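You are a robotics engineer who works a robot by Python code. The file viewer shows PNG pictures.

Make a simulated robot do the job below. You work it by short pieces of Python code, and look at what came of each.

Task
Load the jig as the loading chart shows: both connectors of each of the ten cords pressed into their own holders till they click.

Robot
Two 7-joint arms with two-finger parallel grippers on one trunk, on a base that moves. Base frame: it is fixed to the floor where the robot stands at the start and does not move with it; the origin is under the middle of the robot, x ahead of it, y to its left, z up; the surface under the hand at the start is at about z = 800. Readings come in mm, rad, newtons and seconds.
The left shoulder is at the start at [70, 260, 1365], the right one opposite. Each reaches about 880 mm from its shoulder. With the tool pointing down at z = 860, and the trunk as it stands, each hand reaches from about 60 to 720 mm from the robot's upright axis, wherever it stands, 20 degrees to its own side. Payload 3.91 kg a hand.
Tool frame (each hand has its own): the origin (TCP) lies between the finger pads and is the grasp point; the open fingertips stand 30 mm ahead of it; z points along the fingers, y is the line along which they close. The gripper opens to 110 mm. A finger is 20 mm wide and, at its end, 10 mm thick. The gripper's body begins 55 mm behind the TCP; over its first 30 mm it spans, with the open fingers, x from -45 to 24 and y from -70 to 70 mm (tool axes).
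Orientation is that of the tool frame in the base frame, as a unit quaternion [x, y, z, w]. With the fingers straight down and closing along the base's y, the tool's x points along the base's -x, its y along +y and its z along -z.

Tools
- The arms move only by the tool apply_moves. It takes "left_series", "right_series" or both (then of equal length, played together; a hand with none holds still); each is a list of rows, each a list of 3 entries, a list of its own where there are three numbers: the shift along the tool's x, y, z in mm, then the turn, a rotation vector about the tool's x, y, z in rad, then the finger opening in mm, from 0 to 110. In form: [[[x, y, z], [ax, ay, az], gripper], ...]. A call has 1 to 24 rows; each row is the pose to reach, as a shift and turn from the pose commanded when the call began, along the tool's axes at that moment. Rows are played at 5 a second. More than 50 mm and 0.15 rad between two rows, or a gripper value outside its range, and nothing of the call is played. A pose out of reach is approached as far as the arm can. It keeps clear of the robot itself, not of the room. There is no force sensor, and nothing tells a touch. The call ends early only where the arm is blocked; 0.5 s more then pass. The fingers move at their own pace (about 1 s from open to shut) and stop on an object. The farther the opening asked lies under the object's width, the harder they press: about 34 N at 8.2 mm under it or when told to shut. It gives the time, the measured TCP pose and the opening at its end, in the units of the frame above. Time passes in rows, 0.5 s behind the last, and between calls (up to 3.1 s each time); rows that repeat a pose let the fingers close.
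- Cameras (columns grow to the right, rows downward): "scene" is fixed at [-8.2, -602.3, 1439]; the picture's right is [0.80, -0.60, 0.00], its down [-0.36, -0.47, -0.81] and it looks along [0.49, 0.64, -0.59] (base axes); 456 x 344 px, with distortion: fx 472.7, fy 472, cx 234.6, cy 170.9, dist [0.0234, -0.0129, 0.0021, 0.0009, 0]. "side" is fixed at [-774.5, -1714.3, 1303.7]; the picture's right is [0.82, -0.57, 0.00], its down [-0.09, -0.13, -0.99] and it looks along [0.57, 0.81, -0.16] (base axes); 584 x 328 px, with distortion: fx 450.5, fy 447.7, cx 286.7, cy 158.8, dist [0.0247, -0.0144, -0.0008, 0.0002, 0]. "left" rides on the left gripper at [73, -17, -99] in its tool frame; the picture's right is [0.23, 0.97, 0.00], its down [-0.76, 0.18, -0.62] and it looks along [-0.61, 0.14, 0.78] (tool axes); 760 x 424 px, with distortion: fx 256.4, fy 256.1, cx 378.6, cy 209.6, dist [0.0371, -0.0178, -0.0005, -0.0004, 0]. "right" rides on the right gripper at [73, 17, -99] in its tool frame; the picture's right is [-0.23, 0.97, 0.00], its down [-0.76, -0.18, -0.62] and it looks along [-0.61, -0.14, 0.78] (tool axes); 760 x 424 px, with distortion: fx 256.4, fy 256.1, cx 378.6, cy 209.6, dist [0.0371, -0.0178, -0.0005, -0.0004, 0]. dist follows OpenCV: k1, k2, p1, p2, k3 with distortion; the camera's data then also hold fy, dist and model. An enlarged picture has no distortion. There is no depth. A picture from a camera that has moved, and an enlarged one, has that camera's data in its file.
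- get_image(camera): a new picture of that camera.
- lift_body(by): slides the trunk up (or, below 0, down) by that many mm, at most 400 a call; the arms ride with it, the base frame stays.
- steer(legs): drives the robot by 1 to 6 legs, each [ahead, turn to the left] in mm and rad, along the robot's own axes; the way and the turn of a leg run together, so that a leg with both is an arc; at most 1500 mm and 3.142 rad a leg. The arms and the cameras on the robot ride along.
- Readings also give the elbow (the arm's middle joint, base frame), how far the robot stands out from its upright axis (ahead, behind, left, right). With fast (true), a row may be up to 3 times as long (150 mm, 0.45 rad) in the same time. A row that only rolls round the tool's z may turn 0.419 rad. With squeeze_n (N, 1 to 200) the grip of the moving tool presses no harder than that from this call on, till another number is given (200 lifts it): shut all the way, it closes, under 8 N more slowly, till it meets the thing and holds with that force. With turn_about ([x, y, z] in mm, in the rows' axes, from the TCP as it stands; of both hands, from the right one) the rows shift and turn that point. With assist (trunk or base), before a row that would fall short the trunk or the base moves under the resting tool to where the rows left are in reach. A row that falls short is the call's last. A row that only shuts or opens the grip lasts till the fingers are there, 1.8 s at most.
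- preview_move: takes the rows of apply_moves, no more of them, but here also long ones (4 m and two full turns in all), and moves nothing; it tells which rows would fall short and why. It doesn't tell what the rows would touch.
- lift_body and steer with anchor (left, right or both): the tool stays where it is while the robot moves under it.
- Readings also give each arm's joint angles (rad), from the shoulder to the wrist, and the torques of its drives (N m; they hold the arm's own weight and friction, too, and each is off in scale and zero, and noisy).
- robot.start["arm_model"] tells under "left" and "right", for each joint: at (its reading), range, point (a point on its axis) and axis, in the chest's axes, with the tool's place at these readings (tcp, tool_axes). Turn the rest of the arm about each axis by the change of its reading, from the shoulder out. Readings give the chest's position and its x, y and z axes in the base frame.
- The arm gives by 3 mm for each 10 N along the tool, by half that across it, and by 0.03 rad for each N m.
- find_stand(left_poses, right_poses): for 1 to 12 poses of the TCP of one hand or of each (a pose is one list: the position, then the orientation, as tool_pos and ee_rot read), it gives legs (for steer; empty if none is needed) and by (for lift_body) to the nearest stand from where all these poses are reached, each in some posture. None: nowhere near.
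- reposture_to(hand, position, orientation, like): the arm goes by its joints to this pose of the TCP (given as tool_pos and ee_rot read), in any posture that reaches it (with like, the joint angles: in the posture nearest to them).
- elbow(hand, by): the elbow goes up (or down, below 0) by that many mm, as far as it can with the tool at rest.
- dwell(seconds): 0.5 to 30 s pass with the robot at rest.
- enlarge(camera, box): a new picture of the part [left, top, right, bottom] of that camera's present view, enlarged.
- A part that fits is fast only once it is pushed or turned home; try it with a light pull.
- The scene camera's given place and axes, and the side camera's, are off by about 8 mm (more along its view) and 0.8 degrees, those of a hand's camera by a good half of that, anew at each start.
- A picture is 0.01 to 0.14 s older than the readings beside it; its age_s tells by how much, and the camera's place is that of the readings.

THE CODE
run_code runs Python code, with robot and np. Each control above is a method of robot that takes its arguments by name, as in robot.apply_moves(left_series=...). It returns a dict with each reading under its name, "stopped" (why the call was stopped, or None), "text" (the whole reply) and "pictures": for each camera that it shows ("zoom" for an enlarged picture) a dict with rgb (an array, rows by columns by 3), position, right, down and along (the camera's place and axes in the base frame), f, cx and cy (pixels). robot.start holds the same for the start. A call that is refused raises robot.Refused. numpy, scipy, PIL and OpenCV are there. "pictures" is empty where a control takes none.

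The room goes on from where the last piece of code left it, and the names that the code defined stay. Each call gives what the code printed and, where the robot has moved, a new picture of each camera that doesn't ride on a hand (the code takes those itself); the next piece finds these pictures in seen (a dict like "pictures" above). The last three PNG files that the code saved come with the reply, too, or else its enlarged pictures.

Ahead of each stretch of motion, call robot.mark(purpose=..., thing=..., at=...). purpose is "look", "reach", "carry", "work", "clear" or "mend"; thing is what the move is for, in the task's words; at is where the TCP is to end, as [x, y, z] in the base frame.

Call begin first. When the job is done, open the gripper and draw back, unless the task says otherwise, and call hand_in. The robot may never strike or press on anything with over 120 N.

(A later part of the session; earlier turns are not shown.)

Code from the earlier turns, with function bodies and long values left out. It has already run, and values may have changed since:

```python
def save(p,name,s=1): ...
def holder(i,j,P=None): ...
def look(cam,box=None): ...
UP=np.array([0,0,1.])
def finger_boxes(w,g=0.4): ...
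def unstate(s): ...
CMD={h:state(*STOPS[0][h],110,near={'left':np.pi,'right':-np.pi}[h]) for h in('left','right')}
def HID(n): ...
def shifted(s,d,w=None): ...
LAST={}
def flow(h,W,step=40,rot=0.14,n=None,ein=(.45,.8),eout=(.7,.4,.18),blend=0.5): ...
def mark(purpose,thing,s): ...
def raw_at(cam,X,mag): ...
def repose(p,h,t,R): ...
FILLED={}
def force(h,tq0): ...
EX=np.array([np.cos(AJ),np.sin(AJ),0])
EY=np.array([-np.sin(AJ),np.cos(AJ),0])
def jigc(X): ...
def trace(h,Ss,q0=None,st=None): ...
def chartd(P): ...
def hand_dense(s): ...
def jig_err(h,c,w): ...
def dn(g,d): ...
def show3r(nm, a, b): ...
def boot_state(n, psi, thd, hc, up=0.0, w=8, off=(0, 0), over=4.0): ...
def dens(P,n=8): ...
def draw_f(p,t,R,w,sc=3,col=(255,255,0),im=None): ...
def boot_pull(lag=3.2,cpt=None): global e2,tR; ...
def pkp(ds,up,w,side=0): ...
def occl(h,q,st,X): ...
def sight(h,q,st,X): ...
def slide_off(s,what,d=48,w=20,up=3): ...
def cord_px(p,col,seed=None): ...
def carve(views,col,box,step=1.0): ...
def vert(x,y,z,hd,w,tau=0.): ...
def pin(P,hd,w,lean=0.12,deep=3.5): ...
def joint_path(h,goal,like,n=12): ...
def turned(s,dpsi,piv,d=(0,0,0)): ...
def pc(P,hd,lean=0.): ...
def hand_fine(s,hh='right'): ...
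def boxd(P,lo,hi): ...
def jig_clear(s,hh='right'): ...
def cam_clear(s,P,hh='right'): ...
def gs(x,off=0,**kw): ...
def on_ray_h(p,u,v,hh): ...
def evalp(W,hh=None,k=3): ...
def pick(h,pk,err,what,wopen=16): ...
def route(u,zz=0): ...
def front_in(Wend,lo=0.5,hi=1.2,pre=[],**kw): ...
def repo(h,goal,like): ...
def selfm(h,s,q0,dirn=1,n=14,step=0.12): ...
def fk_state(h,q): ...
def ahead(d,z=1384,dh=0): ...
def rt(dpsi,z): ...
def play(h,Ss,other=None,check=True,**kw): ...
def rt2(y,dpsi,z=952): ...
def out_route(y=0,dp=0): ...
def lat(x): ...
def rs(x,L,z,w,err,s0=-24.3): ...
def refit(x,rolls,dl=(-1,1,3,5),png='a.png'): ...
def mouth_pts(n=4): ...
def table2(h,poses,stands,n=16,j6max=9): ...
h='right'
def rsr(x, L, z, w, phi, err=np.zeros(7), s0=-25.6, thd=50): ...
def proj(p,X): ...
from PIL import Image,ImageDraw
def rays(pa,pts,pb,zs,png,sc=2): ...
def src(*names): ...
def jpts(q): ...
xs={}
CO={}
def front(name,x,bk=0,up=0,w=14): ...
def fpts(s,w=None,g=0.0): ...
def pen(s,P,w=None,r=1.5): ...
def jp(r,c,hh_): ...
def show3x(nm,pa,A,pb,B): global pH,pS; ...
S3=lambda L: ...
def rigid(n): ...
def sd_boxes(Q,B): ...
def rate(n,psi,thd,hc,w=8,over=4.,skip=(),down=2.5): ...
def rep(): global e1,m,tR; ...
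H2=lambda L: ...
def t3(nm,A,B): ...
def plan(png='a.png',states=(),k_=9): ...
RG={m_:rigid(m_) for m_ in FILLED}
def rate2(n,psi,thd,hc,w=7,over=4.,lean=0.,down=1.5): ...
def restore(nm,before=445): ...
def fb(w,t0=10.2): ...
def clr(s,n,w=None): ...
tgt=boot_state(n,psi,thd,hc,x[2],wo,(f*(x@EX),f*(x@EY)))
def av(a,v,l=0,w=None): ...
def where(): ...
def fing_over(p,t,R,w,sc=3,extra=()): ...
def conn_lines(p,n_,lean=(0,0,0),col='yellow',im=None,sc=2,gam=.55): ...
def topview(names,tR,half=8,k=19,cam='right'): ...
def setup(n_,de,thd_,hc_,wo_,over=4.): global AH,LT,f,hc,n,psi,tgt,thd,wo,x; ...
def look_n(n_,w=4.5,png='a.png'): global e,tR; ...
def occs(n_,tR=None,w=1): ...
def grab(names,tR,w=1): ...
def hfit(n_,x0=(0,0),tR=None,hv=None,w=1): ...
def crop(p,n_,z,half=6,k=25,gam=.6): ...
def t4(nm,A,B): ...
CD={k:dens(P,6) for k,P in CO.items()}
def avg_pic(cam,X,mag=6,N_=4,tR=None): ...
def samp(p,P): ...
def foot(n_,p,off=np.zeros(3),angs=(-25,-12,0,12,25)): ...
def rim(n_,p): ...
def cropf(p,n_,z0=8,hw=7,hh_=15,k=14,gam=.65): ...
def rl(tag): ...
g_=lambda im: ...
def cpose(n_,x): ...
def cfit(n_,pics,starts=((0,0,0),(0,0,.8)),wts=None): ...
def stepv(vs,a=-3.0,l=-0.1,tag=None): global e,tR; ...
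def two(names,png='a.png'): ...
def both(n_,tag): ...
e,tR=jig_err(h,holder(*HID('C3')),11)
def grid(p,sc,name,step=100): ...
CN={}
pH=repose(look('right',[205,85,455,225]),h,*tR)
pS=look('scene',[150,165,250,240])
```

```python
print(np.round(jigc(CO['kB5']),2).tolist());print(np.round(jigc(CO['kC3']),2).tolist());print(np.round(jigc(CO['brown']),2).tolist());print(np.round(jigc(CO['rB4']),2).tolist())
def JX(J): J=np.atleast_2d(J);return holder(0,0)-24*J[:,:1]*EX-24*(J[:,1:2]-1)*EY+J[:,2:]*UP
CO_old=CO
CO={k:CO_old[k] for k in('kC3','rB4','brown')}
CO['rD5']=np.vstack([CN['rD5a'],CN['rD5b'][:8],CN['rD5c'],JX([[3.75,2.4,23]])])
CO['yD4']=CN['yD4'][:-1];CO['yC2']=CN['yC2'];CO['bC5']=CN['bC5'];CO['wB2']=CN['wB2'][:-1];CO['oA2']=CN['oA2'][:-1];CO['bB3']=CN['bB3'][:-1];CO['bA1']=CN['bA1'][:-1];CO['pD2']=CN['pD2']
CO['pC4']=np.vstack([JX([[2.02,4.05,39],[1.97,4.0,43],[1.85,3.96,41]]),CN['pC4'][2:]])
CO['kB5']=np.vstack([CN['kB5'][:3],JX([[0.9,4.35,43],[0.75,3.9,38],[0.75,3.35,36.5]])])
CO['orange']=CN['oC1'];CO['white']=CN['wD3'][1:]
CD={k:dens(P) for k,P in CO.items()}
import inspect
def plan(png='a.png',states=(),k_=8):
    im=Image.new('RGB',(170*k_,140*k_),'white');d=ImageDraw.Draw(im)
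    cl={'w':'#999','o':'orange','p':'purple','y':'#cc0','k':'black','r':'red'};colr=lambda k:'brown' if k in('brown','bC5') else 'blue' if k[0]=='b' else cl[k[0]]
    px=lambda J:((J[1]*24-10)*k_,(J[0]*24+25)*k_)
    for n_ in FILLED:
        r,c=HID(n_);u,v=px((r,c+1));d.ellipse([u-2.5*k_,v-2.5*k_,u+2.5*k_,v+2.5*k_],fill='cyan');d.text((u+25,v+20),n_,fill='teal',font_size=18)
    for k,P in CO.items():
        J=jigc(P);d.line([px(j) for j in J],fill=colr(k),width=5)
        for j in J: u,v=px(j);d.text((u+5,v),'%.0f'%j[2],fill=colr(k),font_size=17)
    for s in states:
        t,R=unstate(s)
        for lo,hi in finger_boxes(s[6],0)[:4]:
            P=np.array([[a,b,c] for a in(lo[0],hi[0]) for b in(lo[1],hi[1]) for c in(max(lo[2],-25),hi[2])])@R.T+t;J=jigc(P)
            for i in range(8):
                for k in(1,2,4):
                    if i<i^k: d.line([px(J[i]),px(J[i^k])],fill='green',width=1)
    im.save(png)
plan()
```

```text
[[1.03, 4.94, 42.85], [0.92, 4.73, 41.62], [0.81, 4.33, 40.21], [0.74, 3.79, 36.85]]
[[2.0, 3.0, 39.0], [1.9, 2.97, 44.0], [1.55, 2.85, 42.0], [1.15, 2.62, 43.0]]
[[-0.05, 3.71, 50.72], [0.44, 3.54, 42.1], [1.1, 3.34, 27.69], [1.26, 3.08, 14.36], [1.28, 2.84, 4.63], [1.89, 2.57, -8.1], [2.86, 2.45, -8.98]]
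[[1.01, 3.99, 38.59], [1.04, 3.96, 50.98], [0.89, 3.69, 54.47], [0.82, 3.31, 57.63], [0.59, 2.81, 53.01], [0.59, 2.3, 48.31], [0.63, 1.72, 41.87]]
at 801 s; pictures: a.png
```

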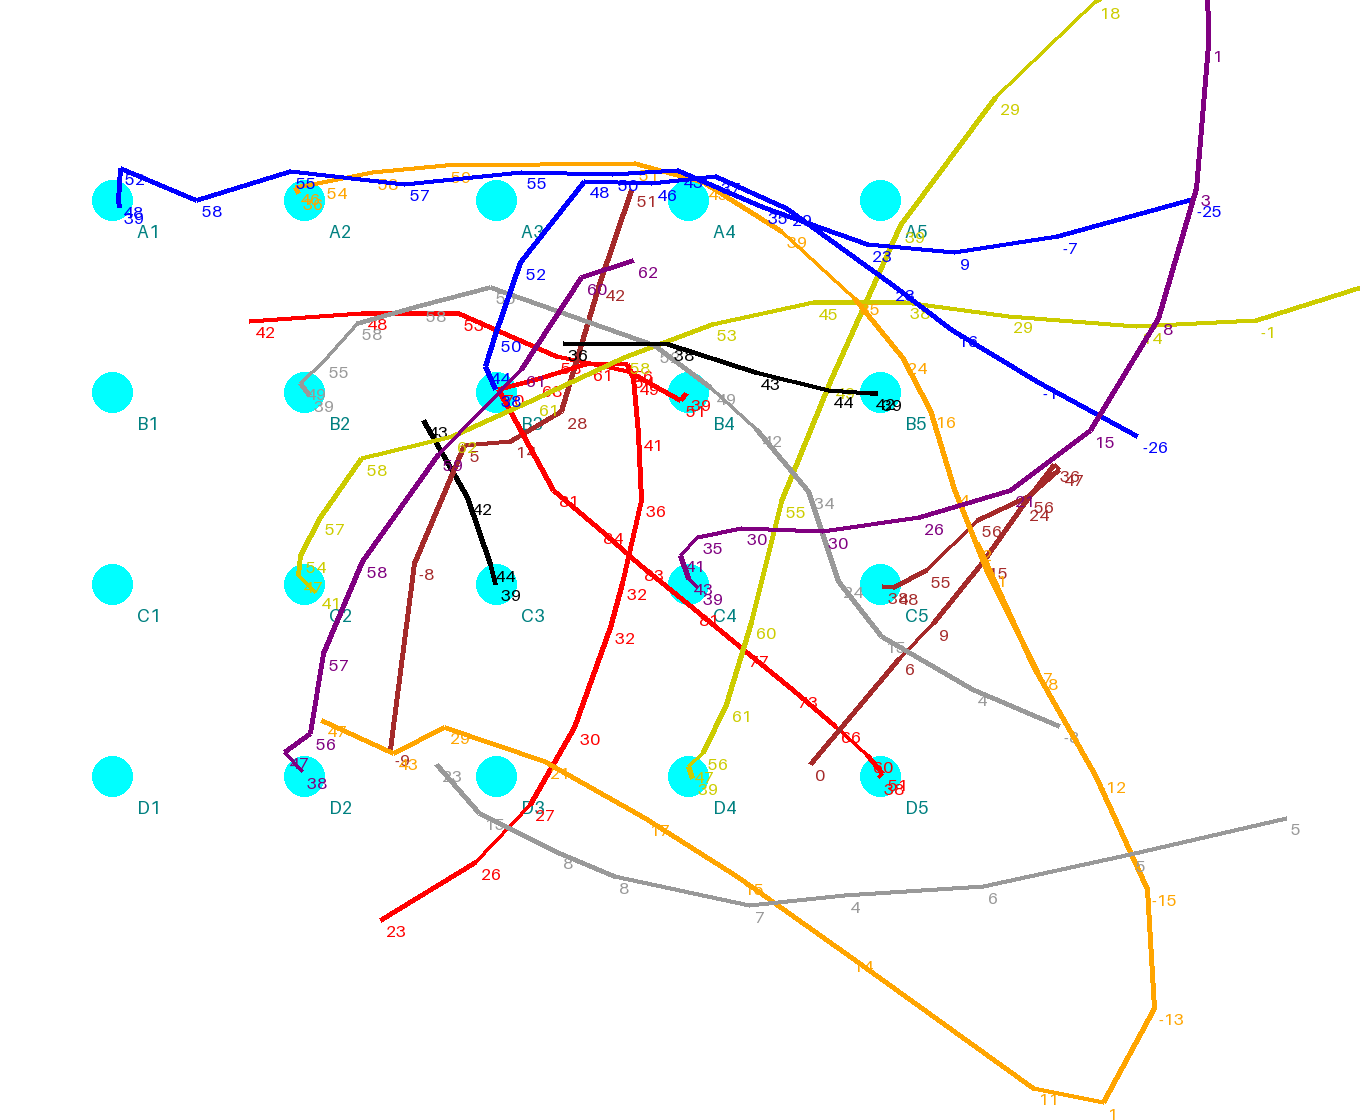

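```python
ROOT={'kC3':0,'rB4':0,'brown':25,'rD5':0,'yD4':0,'yC2':0,'bC5':0,'wB2':0,'oA2':0,'bB3':0,'bA1':0,'pD2':0,'pC4':0,'kB5':0,'orange':55,'white':40}
AL={k:ROOT[k]+np.r_[0,np.cumsum(np.linalg.norm(np.diff(P,axis=0),axis=1))] for k,P in CD.items()}
def cost(s,n_,ws=(10,4.6),down=(0,4),show=False):
    tot=0;out={};rg={}
    for w_ in ws:
        for dz in (down if w_<6 else (0,)):
            t,R=unstate(shifted(s,[0,0,-dz]));B=fb(w_)
            for m in FILLED:
                if m!=n_ and np.abs(np.subtract(HID(m),HID(n_))).max()<=1: rg[m]=min(rg.get(m,99),sd_boxes((RG[m]-t)@R,B).min())
            for k,P in CD.items():
                Q=(P-t)@R;d=sd_boxes(Q,B)-1.5;i=d<0
                if i.any():
                    c=(-d[i]/((AL[k][i]+8)/30)**2);j=c.argmax()
                    if c[j]>out.get(k,(0,))[0]: out[k]=(round(float(c[j]),1),round(float(-d[i][j]),1),int(AL[k][i][j]))
    tot=sum(v[0] for v in out.values())+sum(10*max(0,1.5-v) for v in rg.values())
    return (tot,out,{k:round(float(v),1) for k,v in rg.items() if v<3}) if show else tot
xs['B5']=-0.3*EX+0.46*EY+0.9*UP;xs['C4']=-0.55*EX-1.25*EY+0.8*UP;xs['D4']=-0.13*EX-0.47*EY+0.36*UP
for n_,des in(('B5',np.arange(-0.2,2.3,0.15)),('C4',np.arange(-0.9,1.2,0.1)),('D4',np.arange(-0.6,0.9,0.15))):
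    res=[]
    for de in des:
        for th in(0,8,16,24,32,40,50):
            for ov in(3.5,5,7):
                for hu in(32,34):
                    hc_=hu-ov*np.tan(np.radians(th));x_=xs[n_]
                    s=boot_state(n_,0.13+de,th,hc_,x_[2],10,(.85*x_@EX,.85*x_@EY),over=ov);res.append((cost(s,n_),de,th,ov,hu,s))
    res.sort(key=lambda r:r[0]);seen_=set()
    for r in res:
        if (round(r[1],2),) in seen_: continue
        seen_.add((round(r[1],2),));print(n_,np.round(r[:5],2),cost(r[5],n_,show=True)[1:])
        if len(seen_)>5: break
```

```text
code294:4: RuntimeWarning: divide by zero encountered in scalar divide
  s=np.array([0,0,0,psi,np.radians(thd),0,w],float);t,R=unstate(s);x=R[:,0]*np.sign(R[2,0]);u=over/np.hypot(x[0],x[1])
code294:5: RuntimeWarning: invalid value encountered in multiply
  P=holder(*HID(n))+(hc+up)*UP+off[0]*EX+off[1]*EY;s[:3]=P+(u-10)*x;return s
B5 [ 0.  -0.2  0.   3.5 32. ] ({}, {})
B5 [ 0.   -0.05  0.    3.5  32.  ] ({}, {})
B5 [ 0.   0.1  0.   3.5 32. ] ({}, {})
B5 [ 0.    0.25  0.    3.5  32.  ] ({}, {})
B5 [ 0.   0.4  0.   3.5 32. ] ({}, {})
B5 [ 0.    0.55  0.    3.5  32.  ] ({}, {})
Traceback (most recent call last):
  File "code575", line 25, in <module>
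    s=boot_state(n_,0.13+de,th,hc_,x_[2],10,(.85*x_@EX,.85*x_@EY),over=ov);res.append((cost(s,n_),de,th,ov,hu,s))
                                                                                       ~~~~^^^^^^
  File "code575", line 9, in cost
    if m!=n_ and np.abs(np.subtract(HID(m),HID(n_))).max()<=1: rg[m]=min(rg.get(m,99),sd_boxes((RG[m]-t)@R,B).min())
                                                                                                ~~^^^
KeyError: 'D5'
at 801 s; pictures: none, as the robot has not moved
```

```python
RG['D5']=RG['D4']-holder(*HID('D4'))+holder(*HID('D5'))
BEST={}
for n_,des in(('B5',np.arange(-0.2,2.3,0.15)),('C4',np.arange(-0.9,1.2,0.1)),('D4',np.arange(-0.6,0.9,0.15))):
    res=[]
    for de in des:
        for th in(2,9,16,24,32,40,50):
            for ov in(3.5,5,7):
                for hu in(32,34):
                    hc_=hu-ov*np.tan(np.radians(th));x_=xs[n_]
                    s=boot_state(n_,0.13+de,th,hc_,x_[2],10,(.85*x_@EX,.85*x_@EY),over=ov);res.append((cost(s,n_),de,th,ov,hu,s))
    res.sort(key=lambda r:r[0]);seen_=set();BEST[n_]=res
    for r in res:
        if (round(r[1],2),) in seen_: continue
        seen_.add((round(r[1],2),));print(n_,np.round(r[:5],2),*cost(r[5],n_,show=True)[1:])
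        if len(seen_)>6: break
```

```text
B5 [ 1.4   2.05 40.    3.5  34.  ] {'yD4': (0.4, 3.7, 85), 'yC2': (0.4, 6.3, 109), 'oA2': (0.4, 5.7, 103), 'bB3': (0.2, 2.4, 88)} {}
B5 [ 1.6  1.9 50.   3.5 34. ] {'yD4': (0.1, 1.3, 85), 'yC2': (0.4, 6.1, 107), 'bC5': (0.4, 1.0, 42), 'oA2': (0.4, 5.6, 103), 'bB3': (0.3, 3.5, 92), 'pC4': (0.0, 0.2, 51)} {}
B5 [ 2.    1.75  2.    3.5  34.  ] {'yD4': (0.5, 4.5, 80), 'yC2': (0.4, 5.6, 104), 'bC5': (0.5, 1.2, 35), 'oA2': (0.3, 3.3, 99), 'kB5': (0.3, 0.1, 6)} {}
B5 [ 2.1  2.2 32.   5.  34. ] {'yD4': (0.7, 6.1, 83), 'yC2': (0.5, 6.3, 100), 'oA2': (0.5, 5.9, 98), 'kB5': (0.2, 0.0, 4), 'bB3': (0.2, 2.2, 88)} {'A5': 1.5}
B5 [ 2.2  1.6  2.   7.  34. ] {'yD4': (0.7, 6.5, 80), 'yC2': (0.4, 5.2, 99), 'bC5': (0.8, 1.2, 28), 'oA2': (0.3, 3.4, 99), 'kB5': (0.0, 0.0, 10)} {}
B5 [ 2.6   1.45  2.    7.   34.  ] {'yD4': (0.6, 5.0, 80), 'yC2': (0.4, 5.4, 102), 'bC5': (1.2, 1.5, 26), 'wB2': (0.1, 0.6, 95), 'oA2': (0.3, 3.4, 99)} {}
B5 [ 3.    1.15 50.    3.5  32.  ] {'yC2': (0.2, 3.5, 112), 'bC5': (1.0, 2.1, 35), 'wB2': (0.1, 1.7, 96), 'pC4': (1.6, 5.2, 45), 'oA2': (0.1, 2.1, 106), 'bB3': (0.0, 0.1, 100)} {}
C4 [ 4.7  0.3  2.   3.5 34. ] {'rD5': (1.9, 5.5, 42), 'yD4': (2.4, 6.2, 39), 'pC4': (0.4, 0.5, 26)} {}
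C4 [ 4.8  0.4  2.   3.5 34. ] {'rD5': (1.6, 4.4, 41), 'yD4': (2.5, 2.7, 23), 'pC4': (0.7, 0.8, 23)} {'D4': 2.3}
C4 [ 5.7  0.2  2.   5.  34. ] {'rD5': (1.9, 5.8, 43), 'yD4': (2.5, 6.5, 39), 'pC4': (1.3, 0.4, 7)} {}
C4 [ 5.9  0.5  2.   5.  34. ] {'rD5': (0.9, 2.7, 42), 'yD4': (2.4, 6.6, 41), 'pC4': (2.6, 1.2, 12)} {'C5': 2.8, 'D4': 2.6}
C4 [ 7.3  0.1  2.   7.  32. ] {'rD5': (1.8, 6.0, 46), 'yD4': (2.6, 6.1, 37), 'pC4': (2.9, 0.8, 7)} {}
C4 [ 7.6 -0.  16.   3.5 32. ] {'rD5': (4.2, 8.7, 35), 'yD4': (2.7, 4.9, 32), 'pC4': (0.7, 0.1, 4)} {'D4': 1.7}
C4 [ 7.89  0.6   2.    5.   34.  ] {'yD4': (2.9, 3.7, 26), 'pC4': (3.6, 1.5, 11), 'rD5': (0.5, 1.5, 41)} {'C5': 1.6, 'D4': 1.4}
D4 [ 0.  -0.6 16.   3.5 32. ] {'rD5': (0.0, 1.7, 192)} {'D3': 2.2}
D4 [ 0.   -0.45  2.    3.5  32.  ] {'yD4': (0.0, 0.0, 8)} {}
D4 [ 0.  -0.3  2.   3.5 32. ] {} {}
D4 [ 0.   -0.15  9.    3.5  32.  ] {} {}
D4 [ 0.   0.   9.   3.5 32. ] {} {}
D4 [ 0.    0.15 16.    3.5  32.  ] {} {}
D4 [ 0.   0.3 24.   3.5 32. ] {} {}
at 801 s; pictures: none, as the robot has not moved
```

```python
def bs(n_,de,th,ov,hu,w_=10):
    x_=xs[n_];return boot_state(n_,0.13+de,th,hu-ov*np.tan(np.radians(th)),x_[2],w_,(.85*x_@EX,.85*x_@EY),over=ov)
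def sweep(s,n_,el,L=60,w_=10,path=None):
    psi_=s[3];A=-np.array([np.cos(psi_),np.sin(psi_),0]);out={};rg={}
    PT=[k*(np.cos(el)*A+np.sin(el)*UP) for k in np.arange(0,L,2.)] if path is None else path
    for dd in PT:
        t,R=unstate(shifted(s,dd));B=fb(w_)
        for m in FILLED:
            if m!=n_: rg[m]=min(rg.get(m,99),sd_boxes((RG[m]-t)@R,B).min())
        for k,P in CD.items():
            d=sd_boxes((P-t)@R,B)-1.5;j=d.argmin()
            if d[j]<0 and -d[j]>out.get(k,(0,))[0]: out[k]=(round(float(-d[j]),1),int(AL[k][j]),int(np.linalg.norm(dd)))
    return out,{k:round(float(v),1) for k,v in rg.items() if v<3}
for de,th in((1.75,20),(1.75,35),(1.85,30),(1.9,40),(1.9,50),(2.0,30),(2.05,40),(2.0,50)):
    s=bs('B5',de,th,3.5,34);T=trace(h,[s],q0=None)
    print(de,th,'final',*cost(s,'B5',show=True),'\n    sweep',*sweep(s,'B5',np.radians(90-th)),'chart %.0f'%chartd(hand_dense(s)),np.round(T[0],2))
```

```text
1.75 20 final 2.8 {'yD4': (0.3, 3.1, 83), 'yC2': (0.4, 6.5, 109), 'bC5': (1.8, 3.5, 33), 'oA2': (0.3, 3.5, 101)} {} 
    sweep {'yD4': (3.1, 83, 5), 'yC2': (6.5, 109, 0), 'bC5': (3.0, 43, 18), 'oA2': (2.6, 95, 0)} {} chart 100 [ 1.33  1.02 -2.18  1.18 -0.56  0.46 -2.55  0.  ]
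1.75 35 final 3.0 {'yD4': (0.2, 2.2, 85), 'yC2': (0.4, 6.5, 109), 'bC5': (2.1, 4.5, 35), 'oA2': (0.3, 4.3, 101), 'pC4': (0.0, 0.0, 55)} {} 
    sweep {'yD4': (2.2, 85, 8), 'yC2': (6.5, 109, 2), 'bC5': (3.9, 52, 14), 'oA2': (3.0, 96, 0), 'pC4': (0.0, 55, 0)} {} chart 93 [ 1.22  1.   -2.26  0.99 -0.21  0.82 -2.45  0.  ]
1.85 30 final 2.7 {'yD4': (0.3, 2.5, 83), 'yC2': (0.4, 6.6, 107), 'bC5': (1.7, 3.4, 34), 'oA2': (0.3, 4.4, 101)} {} 
    sweep {'yD4': (2.6, 85, 0), 'yC2': (6.6, 107, 0), 'bC5': (2.0, 54, 12), 'oA2': (3.5, 96, 0)} {} chart 86 [ 1.28  0.97 -2.28  1.   -0.37  0.77 -2.59  0.  ]
1.9 40 final 2.1 {'yD4': (0.3, 2.8, 85), 'yC2': (0.4, 6.3, 105), 'bC5': (0.9, 2.2, 38), 'oA2': (0.4, 4.9, 103), 'bB3': (0.1, 1.2, 88)} {} 
    sweep {'yD4': (2.8, 85, 0), 'yC2': (6.3, 105, 0), 'bC5': (1.1, 54, 0), 'oA2': (4.0, 96, 0)} {} chart 75 [ 1.15  0.91 -2.31  0.76 -0.06  1.09 -2.46  0.  ]
1.9 50 final 1.6 {'yD4': (0.1, 1.3, 85), 'yC2': (0.4, 6.1, 107), 'bC5': (0.4, 1.0, 42), 'oA2': (0.4, 5.6, 103), 'bB3': (0.3, 3.5, 92), 'pC4': (0.0, 0.2, 51)} {} 
    sweep {'yD4': (1.3, 85, 0), 'yC2': (6.1, 107, 3), 'bC5': (1.1, 54, 0), 'oA2': (4.7, 98, 0), 'bB3': (1.0, 93, 0), 'pC4': (0.2, 51, 0)} {} chart 69 [ 0.85  0.73 -2.02  0.18  0.05  1.54 -2.4   0.  ]
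2.0 30 final 2.0 {'yD4': (0.4, 4.1, 83), 'yC2': (0.5, 6.6, 104), 'oA2': (0.4, 4.8, 101), 'bC5': (0.7, 1.5, 35)} {} 
    sweep {'yD4': (4.1, 83, 0), 'yC2': (6.6, 104, 0), 'oA2': (4.2, 96, 0)} {} chart 74 [ 1.29  0.9  -2.35  0.91 -0.39  0.88 -2.72  0.  ]
2.05 40 final 1.4000000000000001 {'yD4': (0.4, 3.7, 85), 'yC2': (0.4, 6.3, 109), 'oA2': (0.4, 5.7, 103), 'bB3': (0.2, 2.4, 88)} {} 
    sweep {'yD4': (3.7, 85, 0), 'yC2': (5.9, 104, 4), 'oA2': (5.1, 98, 0)} {} chart 62 [ 1.12  0.82 -2.36  0.6  -0.07  1.24 -2.56  0.  ]
2.0 50 final 1.4000000000000001 {'yD4': (0.2, 2.2, 85), 'yC2': (0.4, 6.5, 110), 'oA2': (0.4, 5.9, 103), 'bB3': (0.4, 4.3, 92), 'bA1': (0.0, 0.4, 129)} {} 
    sweep {'yD4': (2.2, 85, 0), 'yC2': (5.5, 107, 0), 'oA2': (5.4, 98, 0), 'bB3': (1.8, 88, 0), 'bA1': (0.4, 129, 0)} {} chart 59 [ 0.98  0.84 -2.16  0.5   0.01  1.4  -2.49  0.04]
at 801 s; pictures: none, as the robot has not moved
```

```python
for de,th,hu in((0,25,33),(0,30,33),(0,35,33),(0,40,33),(0,35,35),(0,40,35.5),(0,45,36),(-0.04,35,34),(0.04,35,34)):
    s=bs('C4',de,th,3.3,hu);A=-np.array([np.cos(s[3]),np.sin(s[3]),0])
    path=[k*A+np.interp(k,[0,12,24,50],[0,1,2,6])*UP+np.interp(k,[0,10],[0,0.5])*EY for k in np.arange(0,50,2.)]
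    print(de,th,hu,'final',*cost(s,'C4',show=True,down=(0,3)),'\n    sweep',*sweep(s,'C4',0,path=path))
s=bs('C4',0,35,3.3,34);plan(states=[s,bs('B5',2.0,32,3.5,34)])
print(robot.start['arm_model']['right'].keys() if isinstance(robot.start['arm_model']['right'],dict) else '', [j['range'] for j in robot.start['arm_model']['right']['joints']] if 'joints' in robot.start['arm_model']['right'] else '')
```

```text
0 25 33 final 24.58079802697497 {'rD5': (3.7, 6.2, 30), 'yD4': (2.6, 3.8, 28)} {'D4': -0.3} 
    sweep {'rD5': (6.2, 30, 0), 'yD4': (1.7, 31, 0)} {'D4': 1.5}
0 30 33 final 27.90560811170339 {'rD5': (3.4, 4.7, 27), 'yD4': (2.4, 3.1, 26)} {'D4': -0.7} 
    sweep {'rD5': (4.9, 168, 0), 'yD4': (1.0, 28, 0)} {'D4': 1.5}
0 35 33 final 30.8971154690865 {'rD5': (3.0, 3.7, 25), 'yD4': (1.9, 2.2, 24)} {'D4': -1.1} 
    sweep {'rD5': (5.3, 168, 0), 'yD4': (0.0, 25, 0)} {'D4': 1.3}
0 40 33 final 31.056123451638726 {'rD5': (2.3, 2.3, 22), 'yD4': (1.5, 1.4, 21)} {'D4': -1.2} 
    sweep {'rD5': (5.7, 166, 0)} {'D4': 1.3}
0 35 35 final 29.938107486534307 {'rD5': (3.1, 4.1, 26), 'yD4': (2.1, 2.4, 24)} {'D4': -1.0} 
    sweep {'rD5': (4.7, 170, 0), 'yD4': (0.4, 26, 0)} {'D4': 1.5}
0 40 35.5 final 30.397115469086607 {'rD5': (2.6, 3.0, 24), 'yD4': (1.8, 1.9, 23)} {'D4': -1.1} 
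    sweep {'rD5': (4.7, 170, 0)} {'D4': 1.5}
0 45 36 final 30.75612345163869 {'rD5': (2.1, 2.2, 22), 'yD4': (1.4, 1.4, 21)} {'D4': -1.2} 
    sweep {'rD5': (5.2, 168, 0)} {'D4': 1.4}
-0.04 35 34 final 21.458658671510328 {'rD5': (2.4, 3.0, 25), 'yD4': (2.5, 2.7, 23)} {'D4': -0.2} 
    sweep {'rD5': (5.2, 168, 0), 'yD4': (0.7, 25, 0)} {'D4': 1.7}
0.04 35 34 final 47.12324751385334 {'rD5': (3.7, 4.5, 25), 'yD4': (9.3, 0.7, 0)} {'D4': -1.9} 
    sweep {'rD5': (4.6, 168, 0)} {'D4': 0.5}
dict_keys(['at', 'range', 'point', 'axis', 'slides', 'tcp', 'tool_axes'])
at 801 s; pictures: a.png
```

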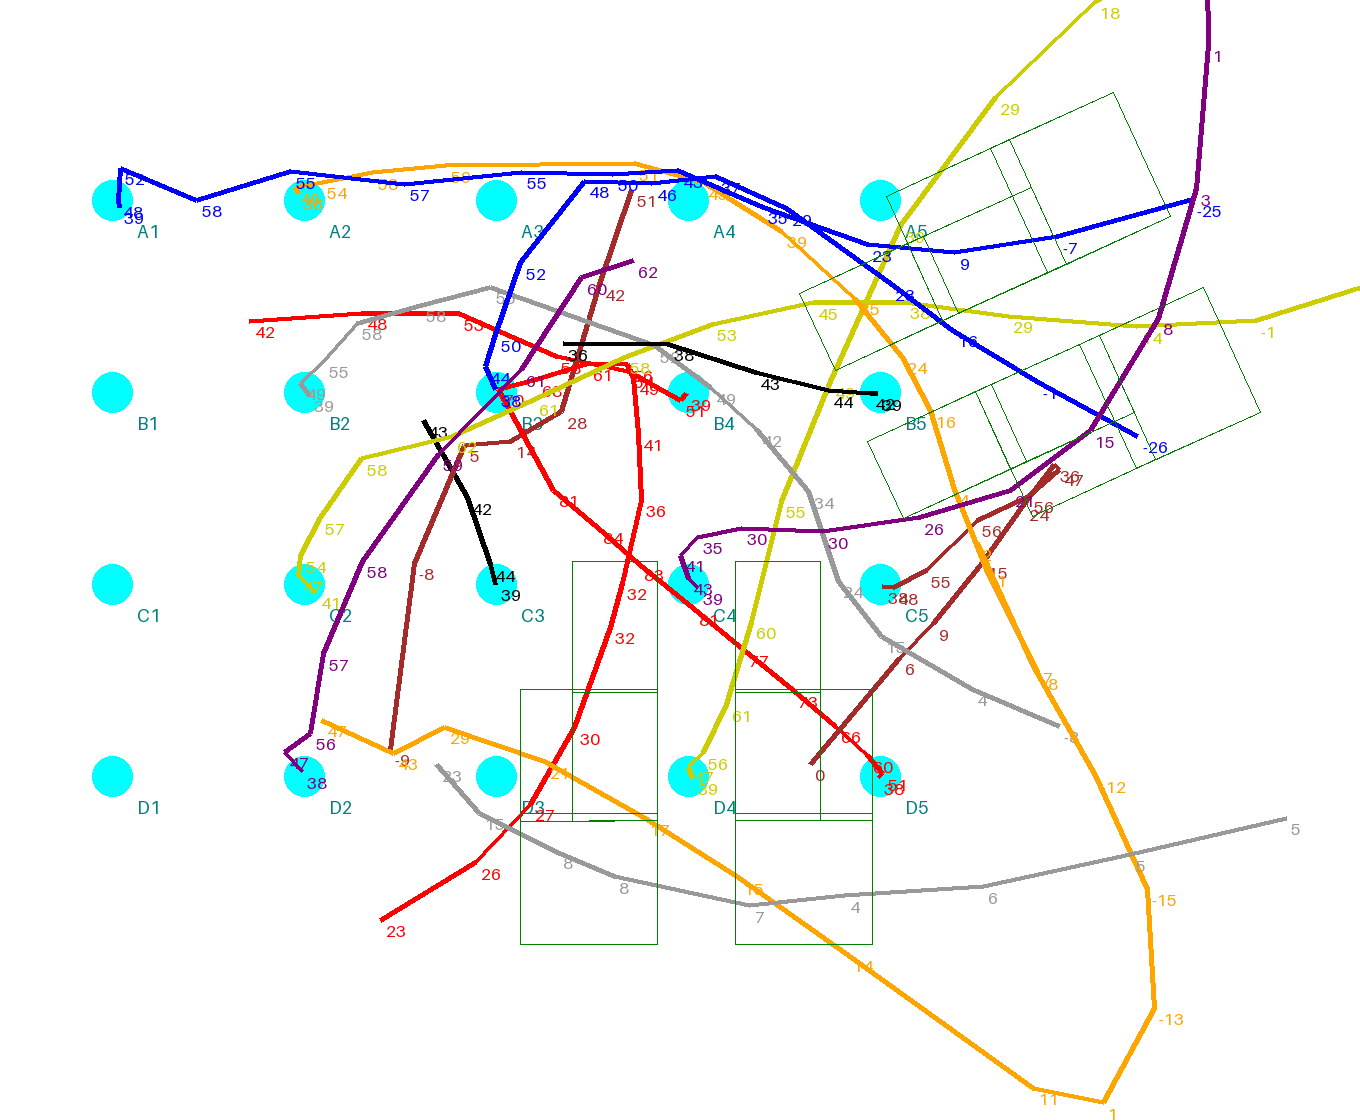

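```python
print(np.round(robot.start['arm_model']['right']['range'],2))
xs['C4']=-0.55*EX-0.55*EY+0.8*UP     # aim between C4's lean and the line through D4
setup('C4',-0.01,32,33.5-3.3*np.tan(np.radians(32)),11,over=3.3);cpt=holder(*HID('C3'));ef=e.copy();ef[3:]=0;print(np.round(tgt,2),np.round(ef,2),np.round(CMD[h],2))
W=[av(54,12,-8,11)-ef+[0,0,0,0.05,0.12,0,0],av(40,4,0,11)-ef]
Ss=evalp(W,k=1)
for s in Ss: print(clr(s,'C4'),end=' ')
```

```text
[[-1.15  2.97]
 [-0.4   2.57]
 [-2.57  2.57]
 [ 0.03  2.51]
 [-1.47  1.47]
 [-2.01  2.01]
 [-3.    3.  ]]
[365.82  35.64 887.61   0.12   0.56   0.    11.  ] [-1.17 -0.98 -0.01  0.    0.    0.    0.  ] [313.09  10.37 905.19   0.13   0.9   -0.    11.  ]
5 ok q3 max -1.83 j5 min -0.36 j6 min -1.06 j2 min 1.11 end [ 0.94  1.16 -1.83  1.94 -0.36 -0.95 -0.83]
[[ 0.72  1.11 -2.06  1.97  0.95 -1.06 -1.78]
 [ 0.82  1.18 -1.99  2.    0.43 -1.06 -1.41]
 [ 0.89  1.19 -1.9   1.98 -0.05 -1.01 -1.07]
 [ 0.92  1.17 -1.85  1.95 -0.27 -0.97 -0.9 ]
 [ 0.94  1.16 -1.83  1.94 -0.36 -0.95 -0.83]]
dq [0.1  0.07 0.1  0.03 0.52 0.04 0.37] chart 188 jig [[108, 86, 134], [184, 134, 233]]
({}, {}) ({}, {}) ({}, {}) ({}, {}) ({}, {})
at 801 s; pictures: scene, side
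```

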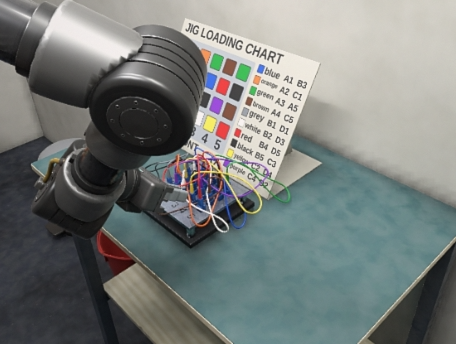

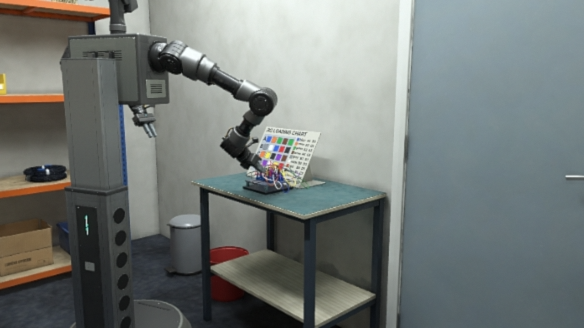

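```python
mark('mend','purple connector in C4',tgt)
Ss=flow(h,W,n=9);play(h,Ss)
e,tR=jig_err(h,cpt,11);d=where()
Image.fromarray(topview(['D4','C4','D5','C5','B5','D3','C3','B4','D2','C2'],tR)).save('a.png')
save(look('right',[290,40,470,190]),'b.png',1.8)
Cc=repose(raw_at(h,holder(*HID('C3')),5),h,*tR)['position'];print(Cc,jigc(Cc))
```

```text
t=802.7 right tip [328.67  31.12 890.02] err [ 1.4  -0.72 -1.6 ] [-0.0002, -0.0019, 0.0065] w 11.4 q [ 0.95  1.16 -1.84  1.94 -0.35 -0.94 -0.83] chest 1404.6
jig fit [65] 0.2 err [ 0.35 -1.02 -0.66] [-0.0011, -0.0022, 0.0072]
tool at a 38.50 v 3.35 left -0.22
[ 319.41   11.38 1032.35] [[  4.28   4.77 173.74]]
at 803 s; pictures: scene, side, a.png, b.png
```

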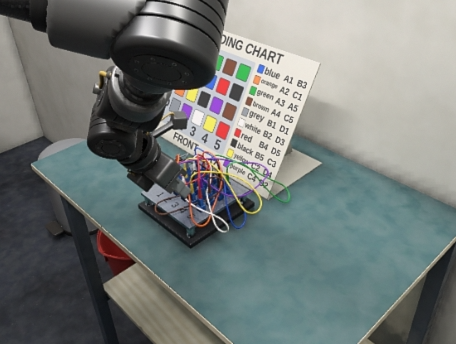

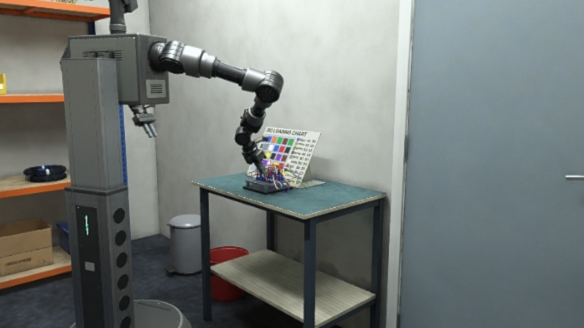

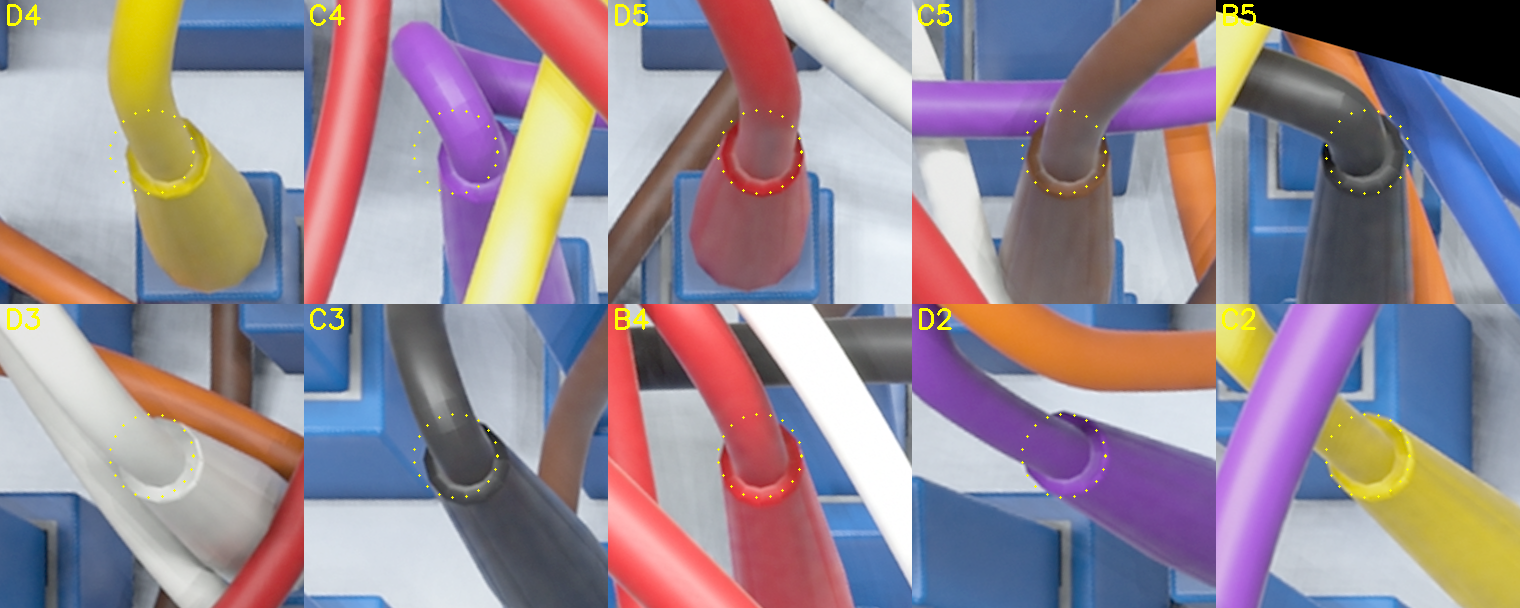

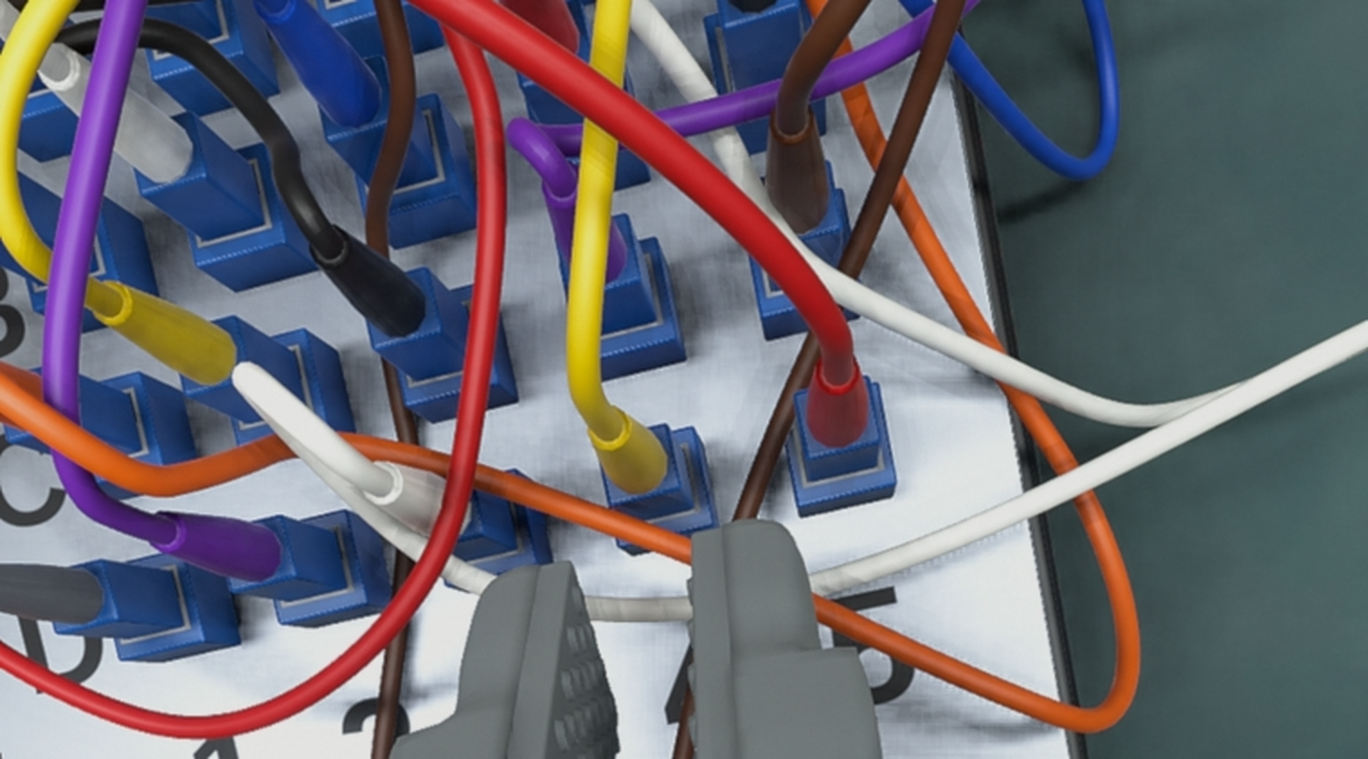

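```python
ef=e.copy();ef[3:]=0
tq0=np.array(LAST[h+'_joint torques'])
play(h,[av(a_,v_,0,11)-ef for a_,v_ in((35,3.2),(29,2.8),(22,2.2),(16,1.7),(12,1.3),(10,1.1))])
print(force(h,tq0));e,tR=jig_err(h,cpt,11);d=where()
Image.fromarray(topview(['D4','C4','D5','C5','B5','D3','C3','B4','D2','C2'],tR)).save('a.png')
save(look('right',[290,60,470,210]),'b.png',1.8)
p=look('scene',[160,140,260,215]);save(p,'c.png',2.4)
```

```text
t=804.2 right tip [355.07  36.54 888.06] err [-0.47  1.08 -1.31] [0.0003, -0.0048, 0.0043] w 11.3 q [ 0.97  1.14 -1.81  1.85 -0.4  -0.87 -0.82] chest 1404.6
[-1.08 -0.41  3.21]
jig fit [45] 0.19 err [-1.04 -0.65 -0.47] [-0.001, -0.0044, 0.0055]
tool at a 11.33 v 1.29 left 0.53
at 804 s; pictures: scene, side, a.png, b.png, c.png
```

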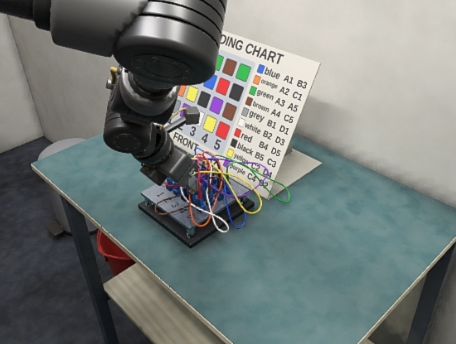

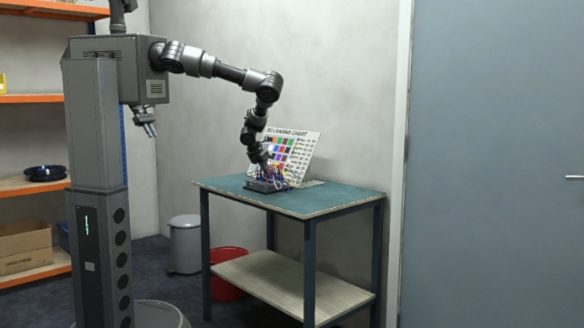

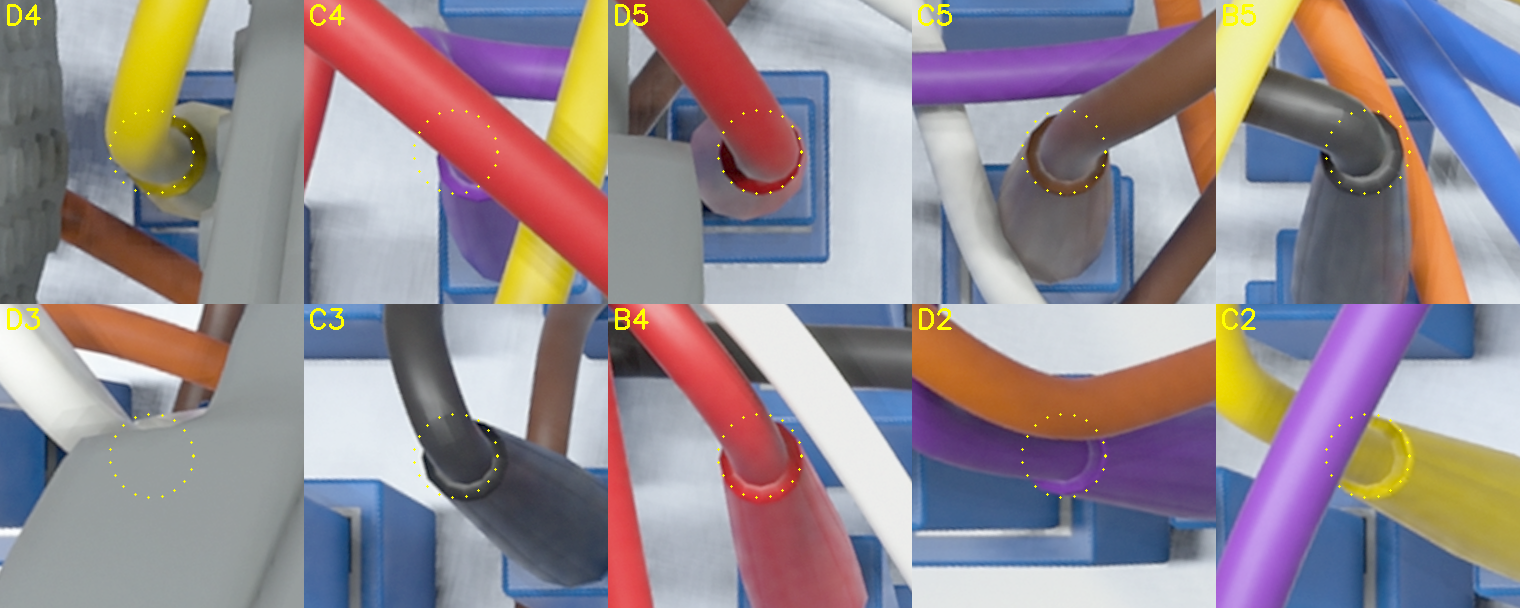

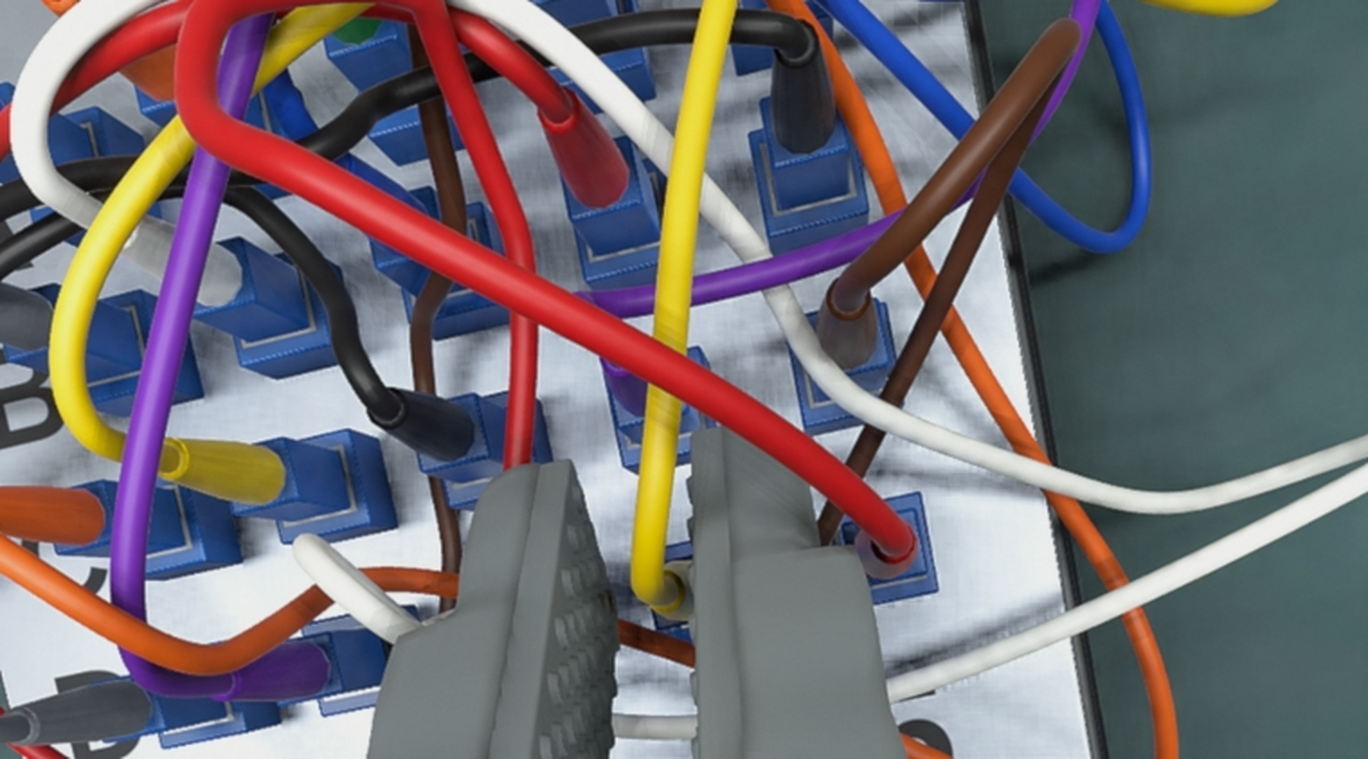

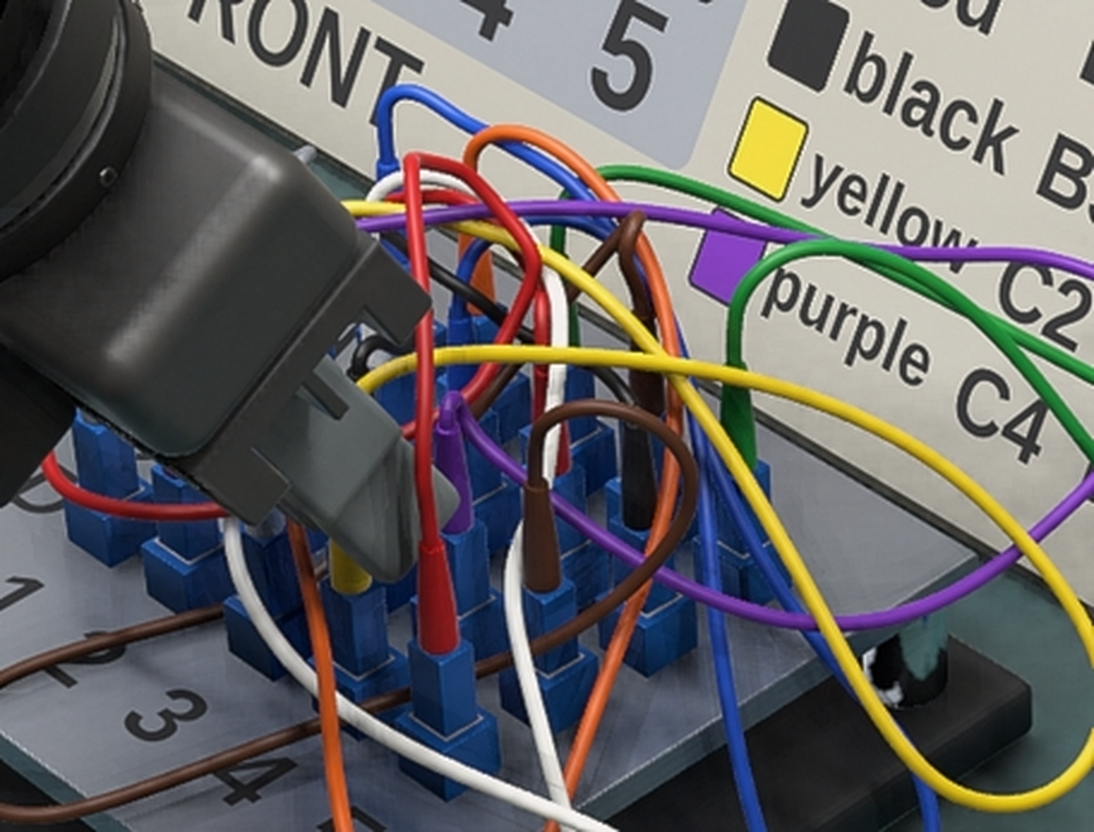

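```python
ef=e.copy();ef[3:]=0
play(h,[av(a_,v_,-0.1,11)-ef for a_,v_ in((7,0.8),(3.2,0.4),(1,0.1),(0.1,0))])
print(force(h,tq0));e,tR=jig_err(h,cpt,11);d=where()
Image.fromarray(topview(['D4','C4','D5','C5','B5','D3','C3','B4','D2','C2'],tR)).save('a.png')
save(look('right',[320,100,440,190]),'b.png',1.8)
p=look('scene',[160,140,260,215]);save(p,'c.png',2.4)
```

```text
t=805.5 right tip [365.96  36.2  887.36] err [-0.81  0.02 -0.71] [-0.0001, -0.0029, 0.0037] w 11.3 q [ 0.97  1.13 -1.8   1.82 -0.41 -0.84 -0.83] chest 1404.6
[1.73 0.47 0.12]
jig fit [40] 0.15 err [-0.69 -0.49 -0.72] [-0.0017, -0.0027, 0.0044]
tool at a -0.27 v -0.25 left 0.02
at 806 s; pictures: scene, side, a.png, b.png, c.png
```

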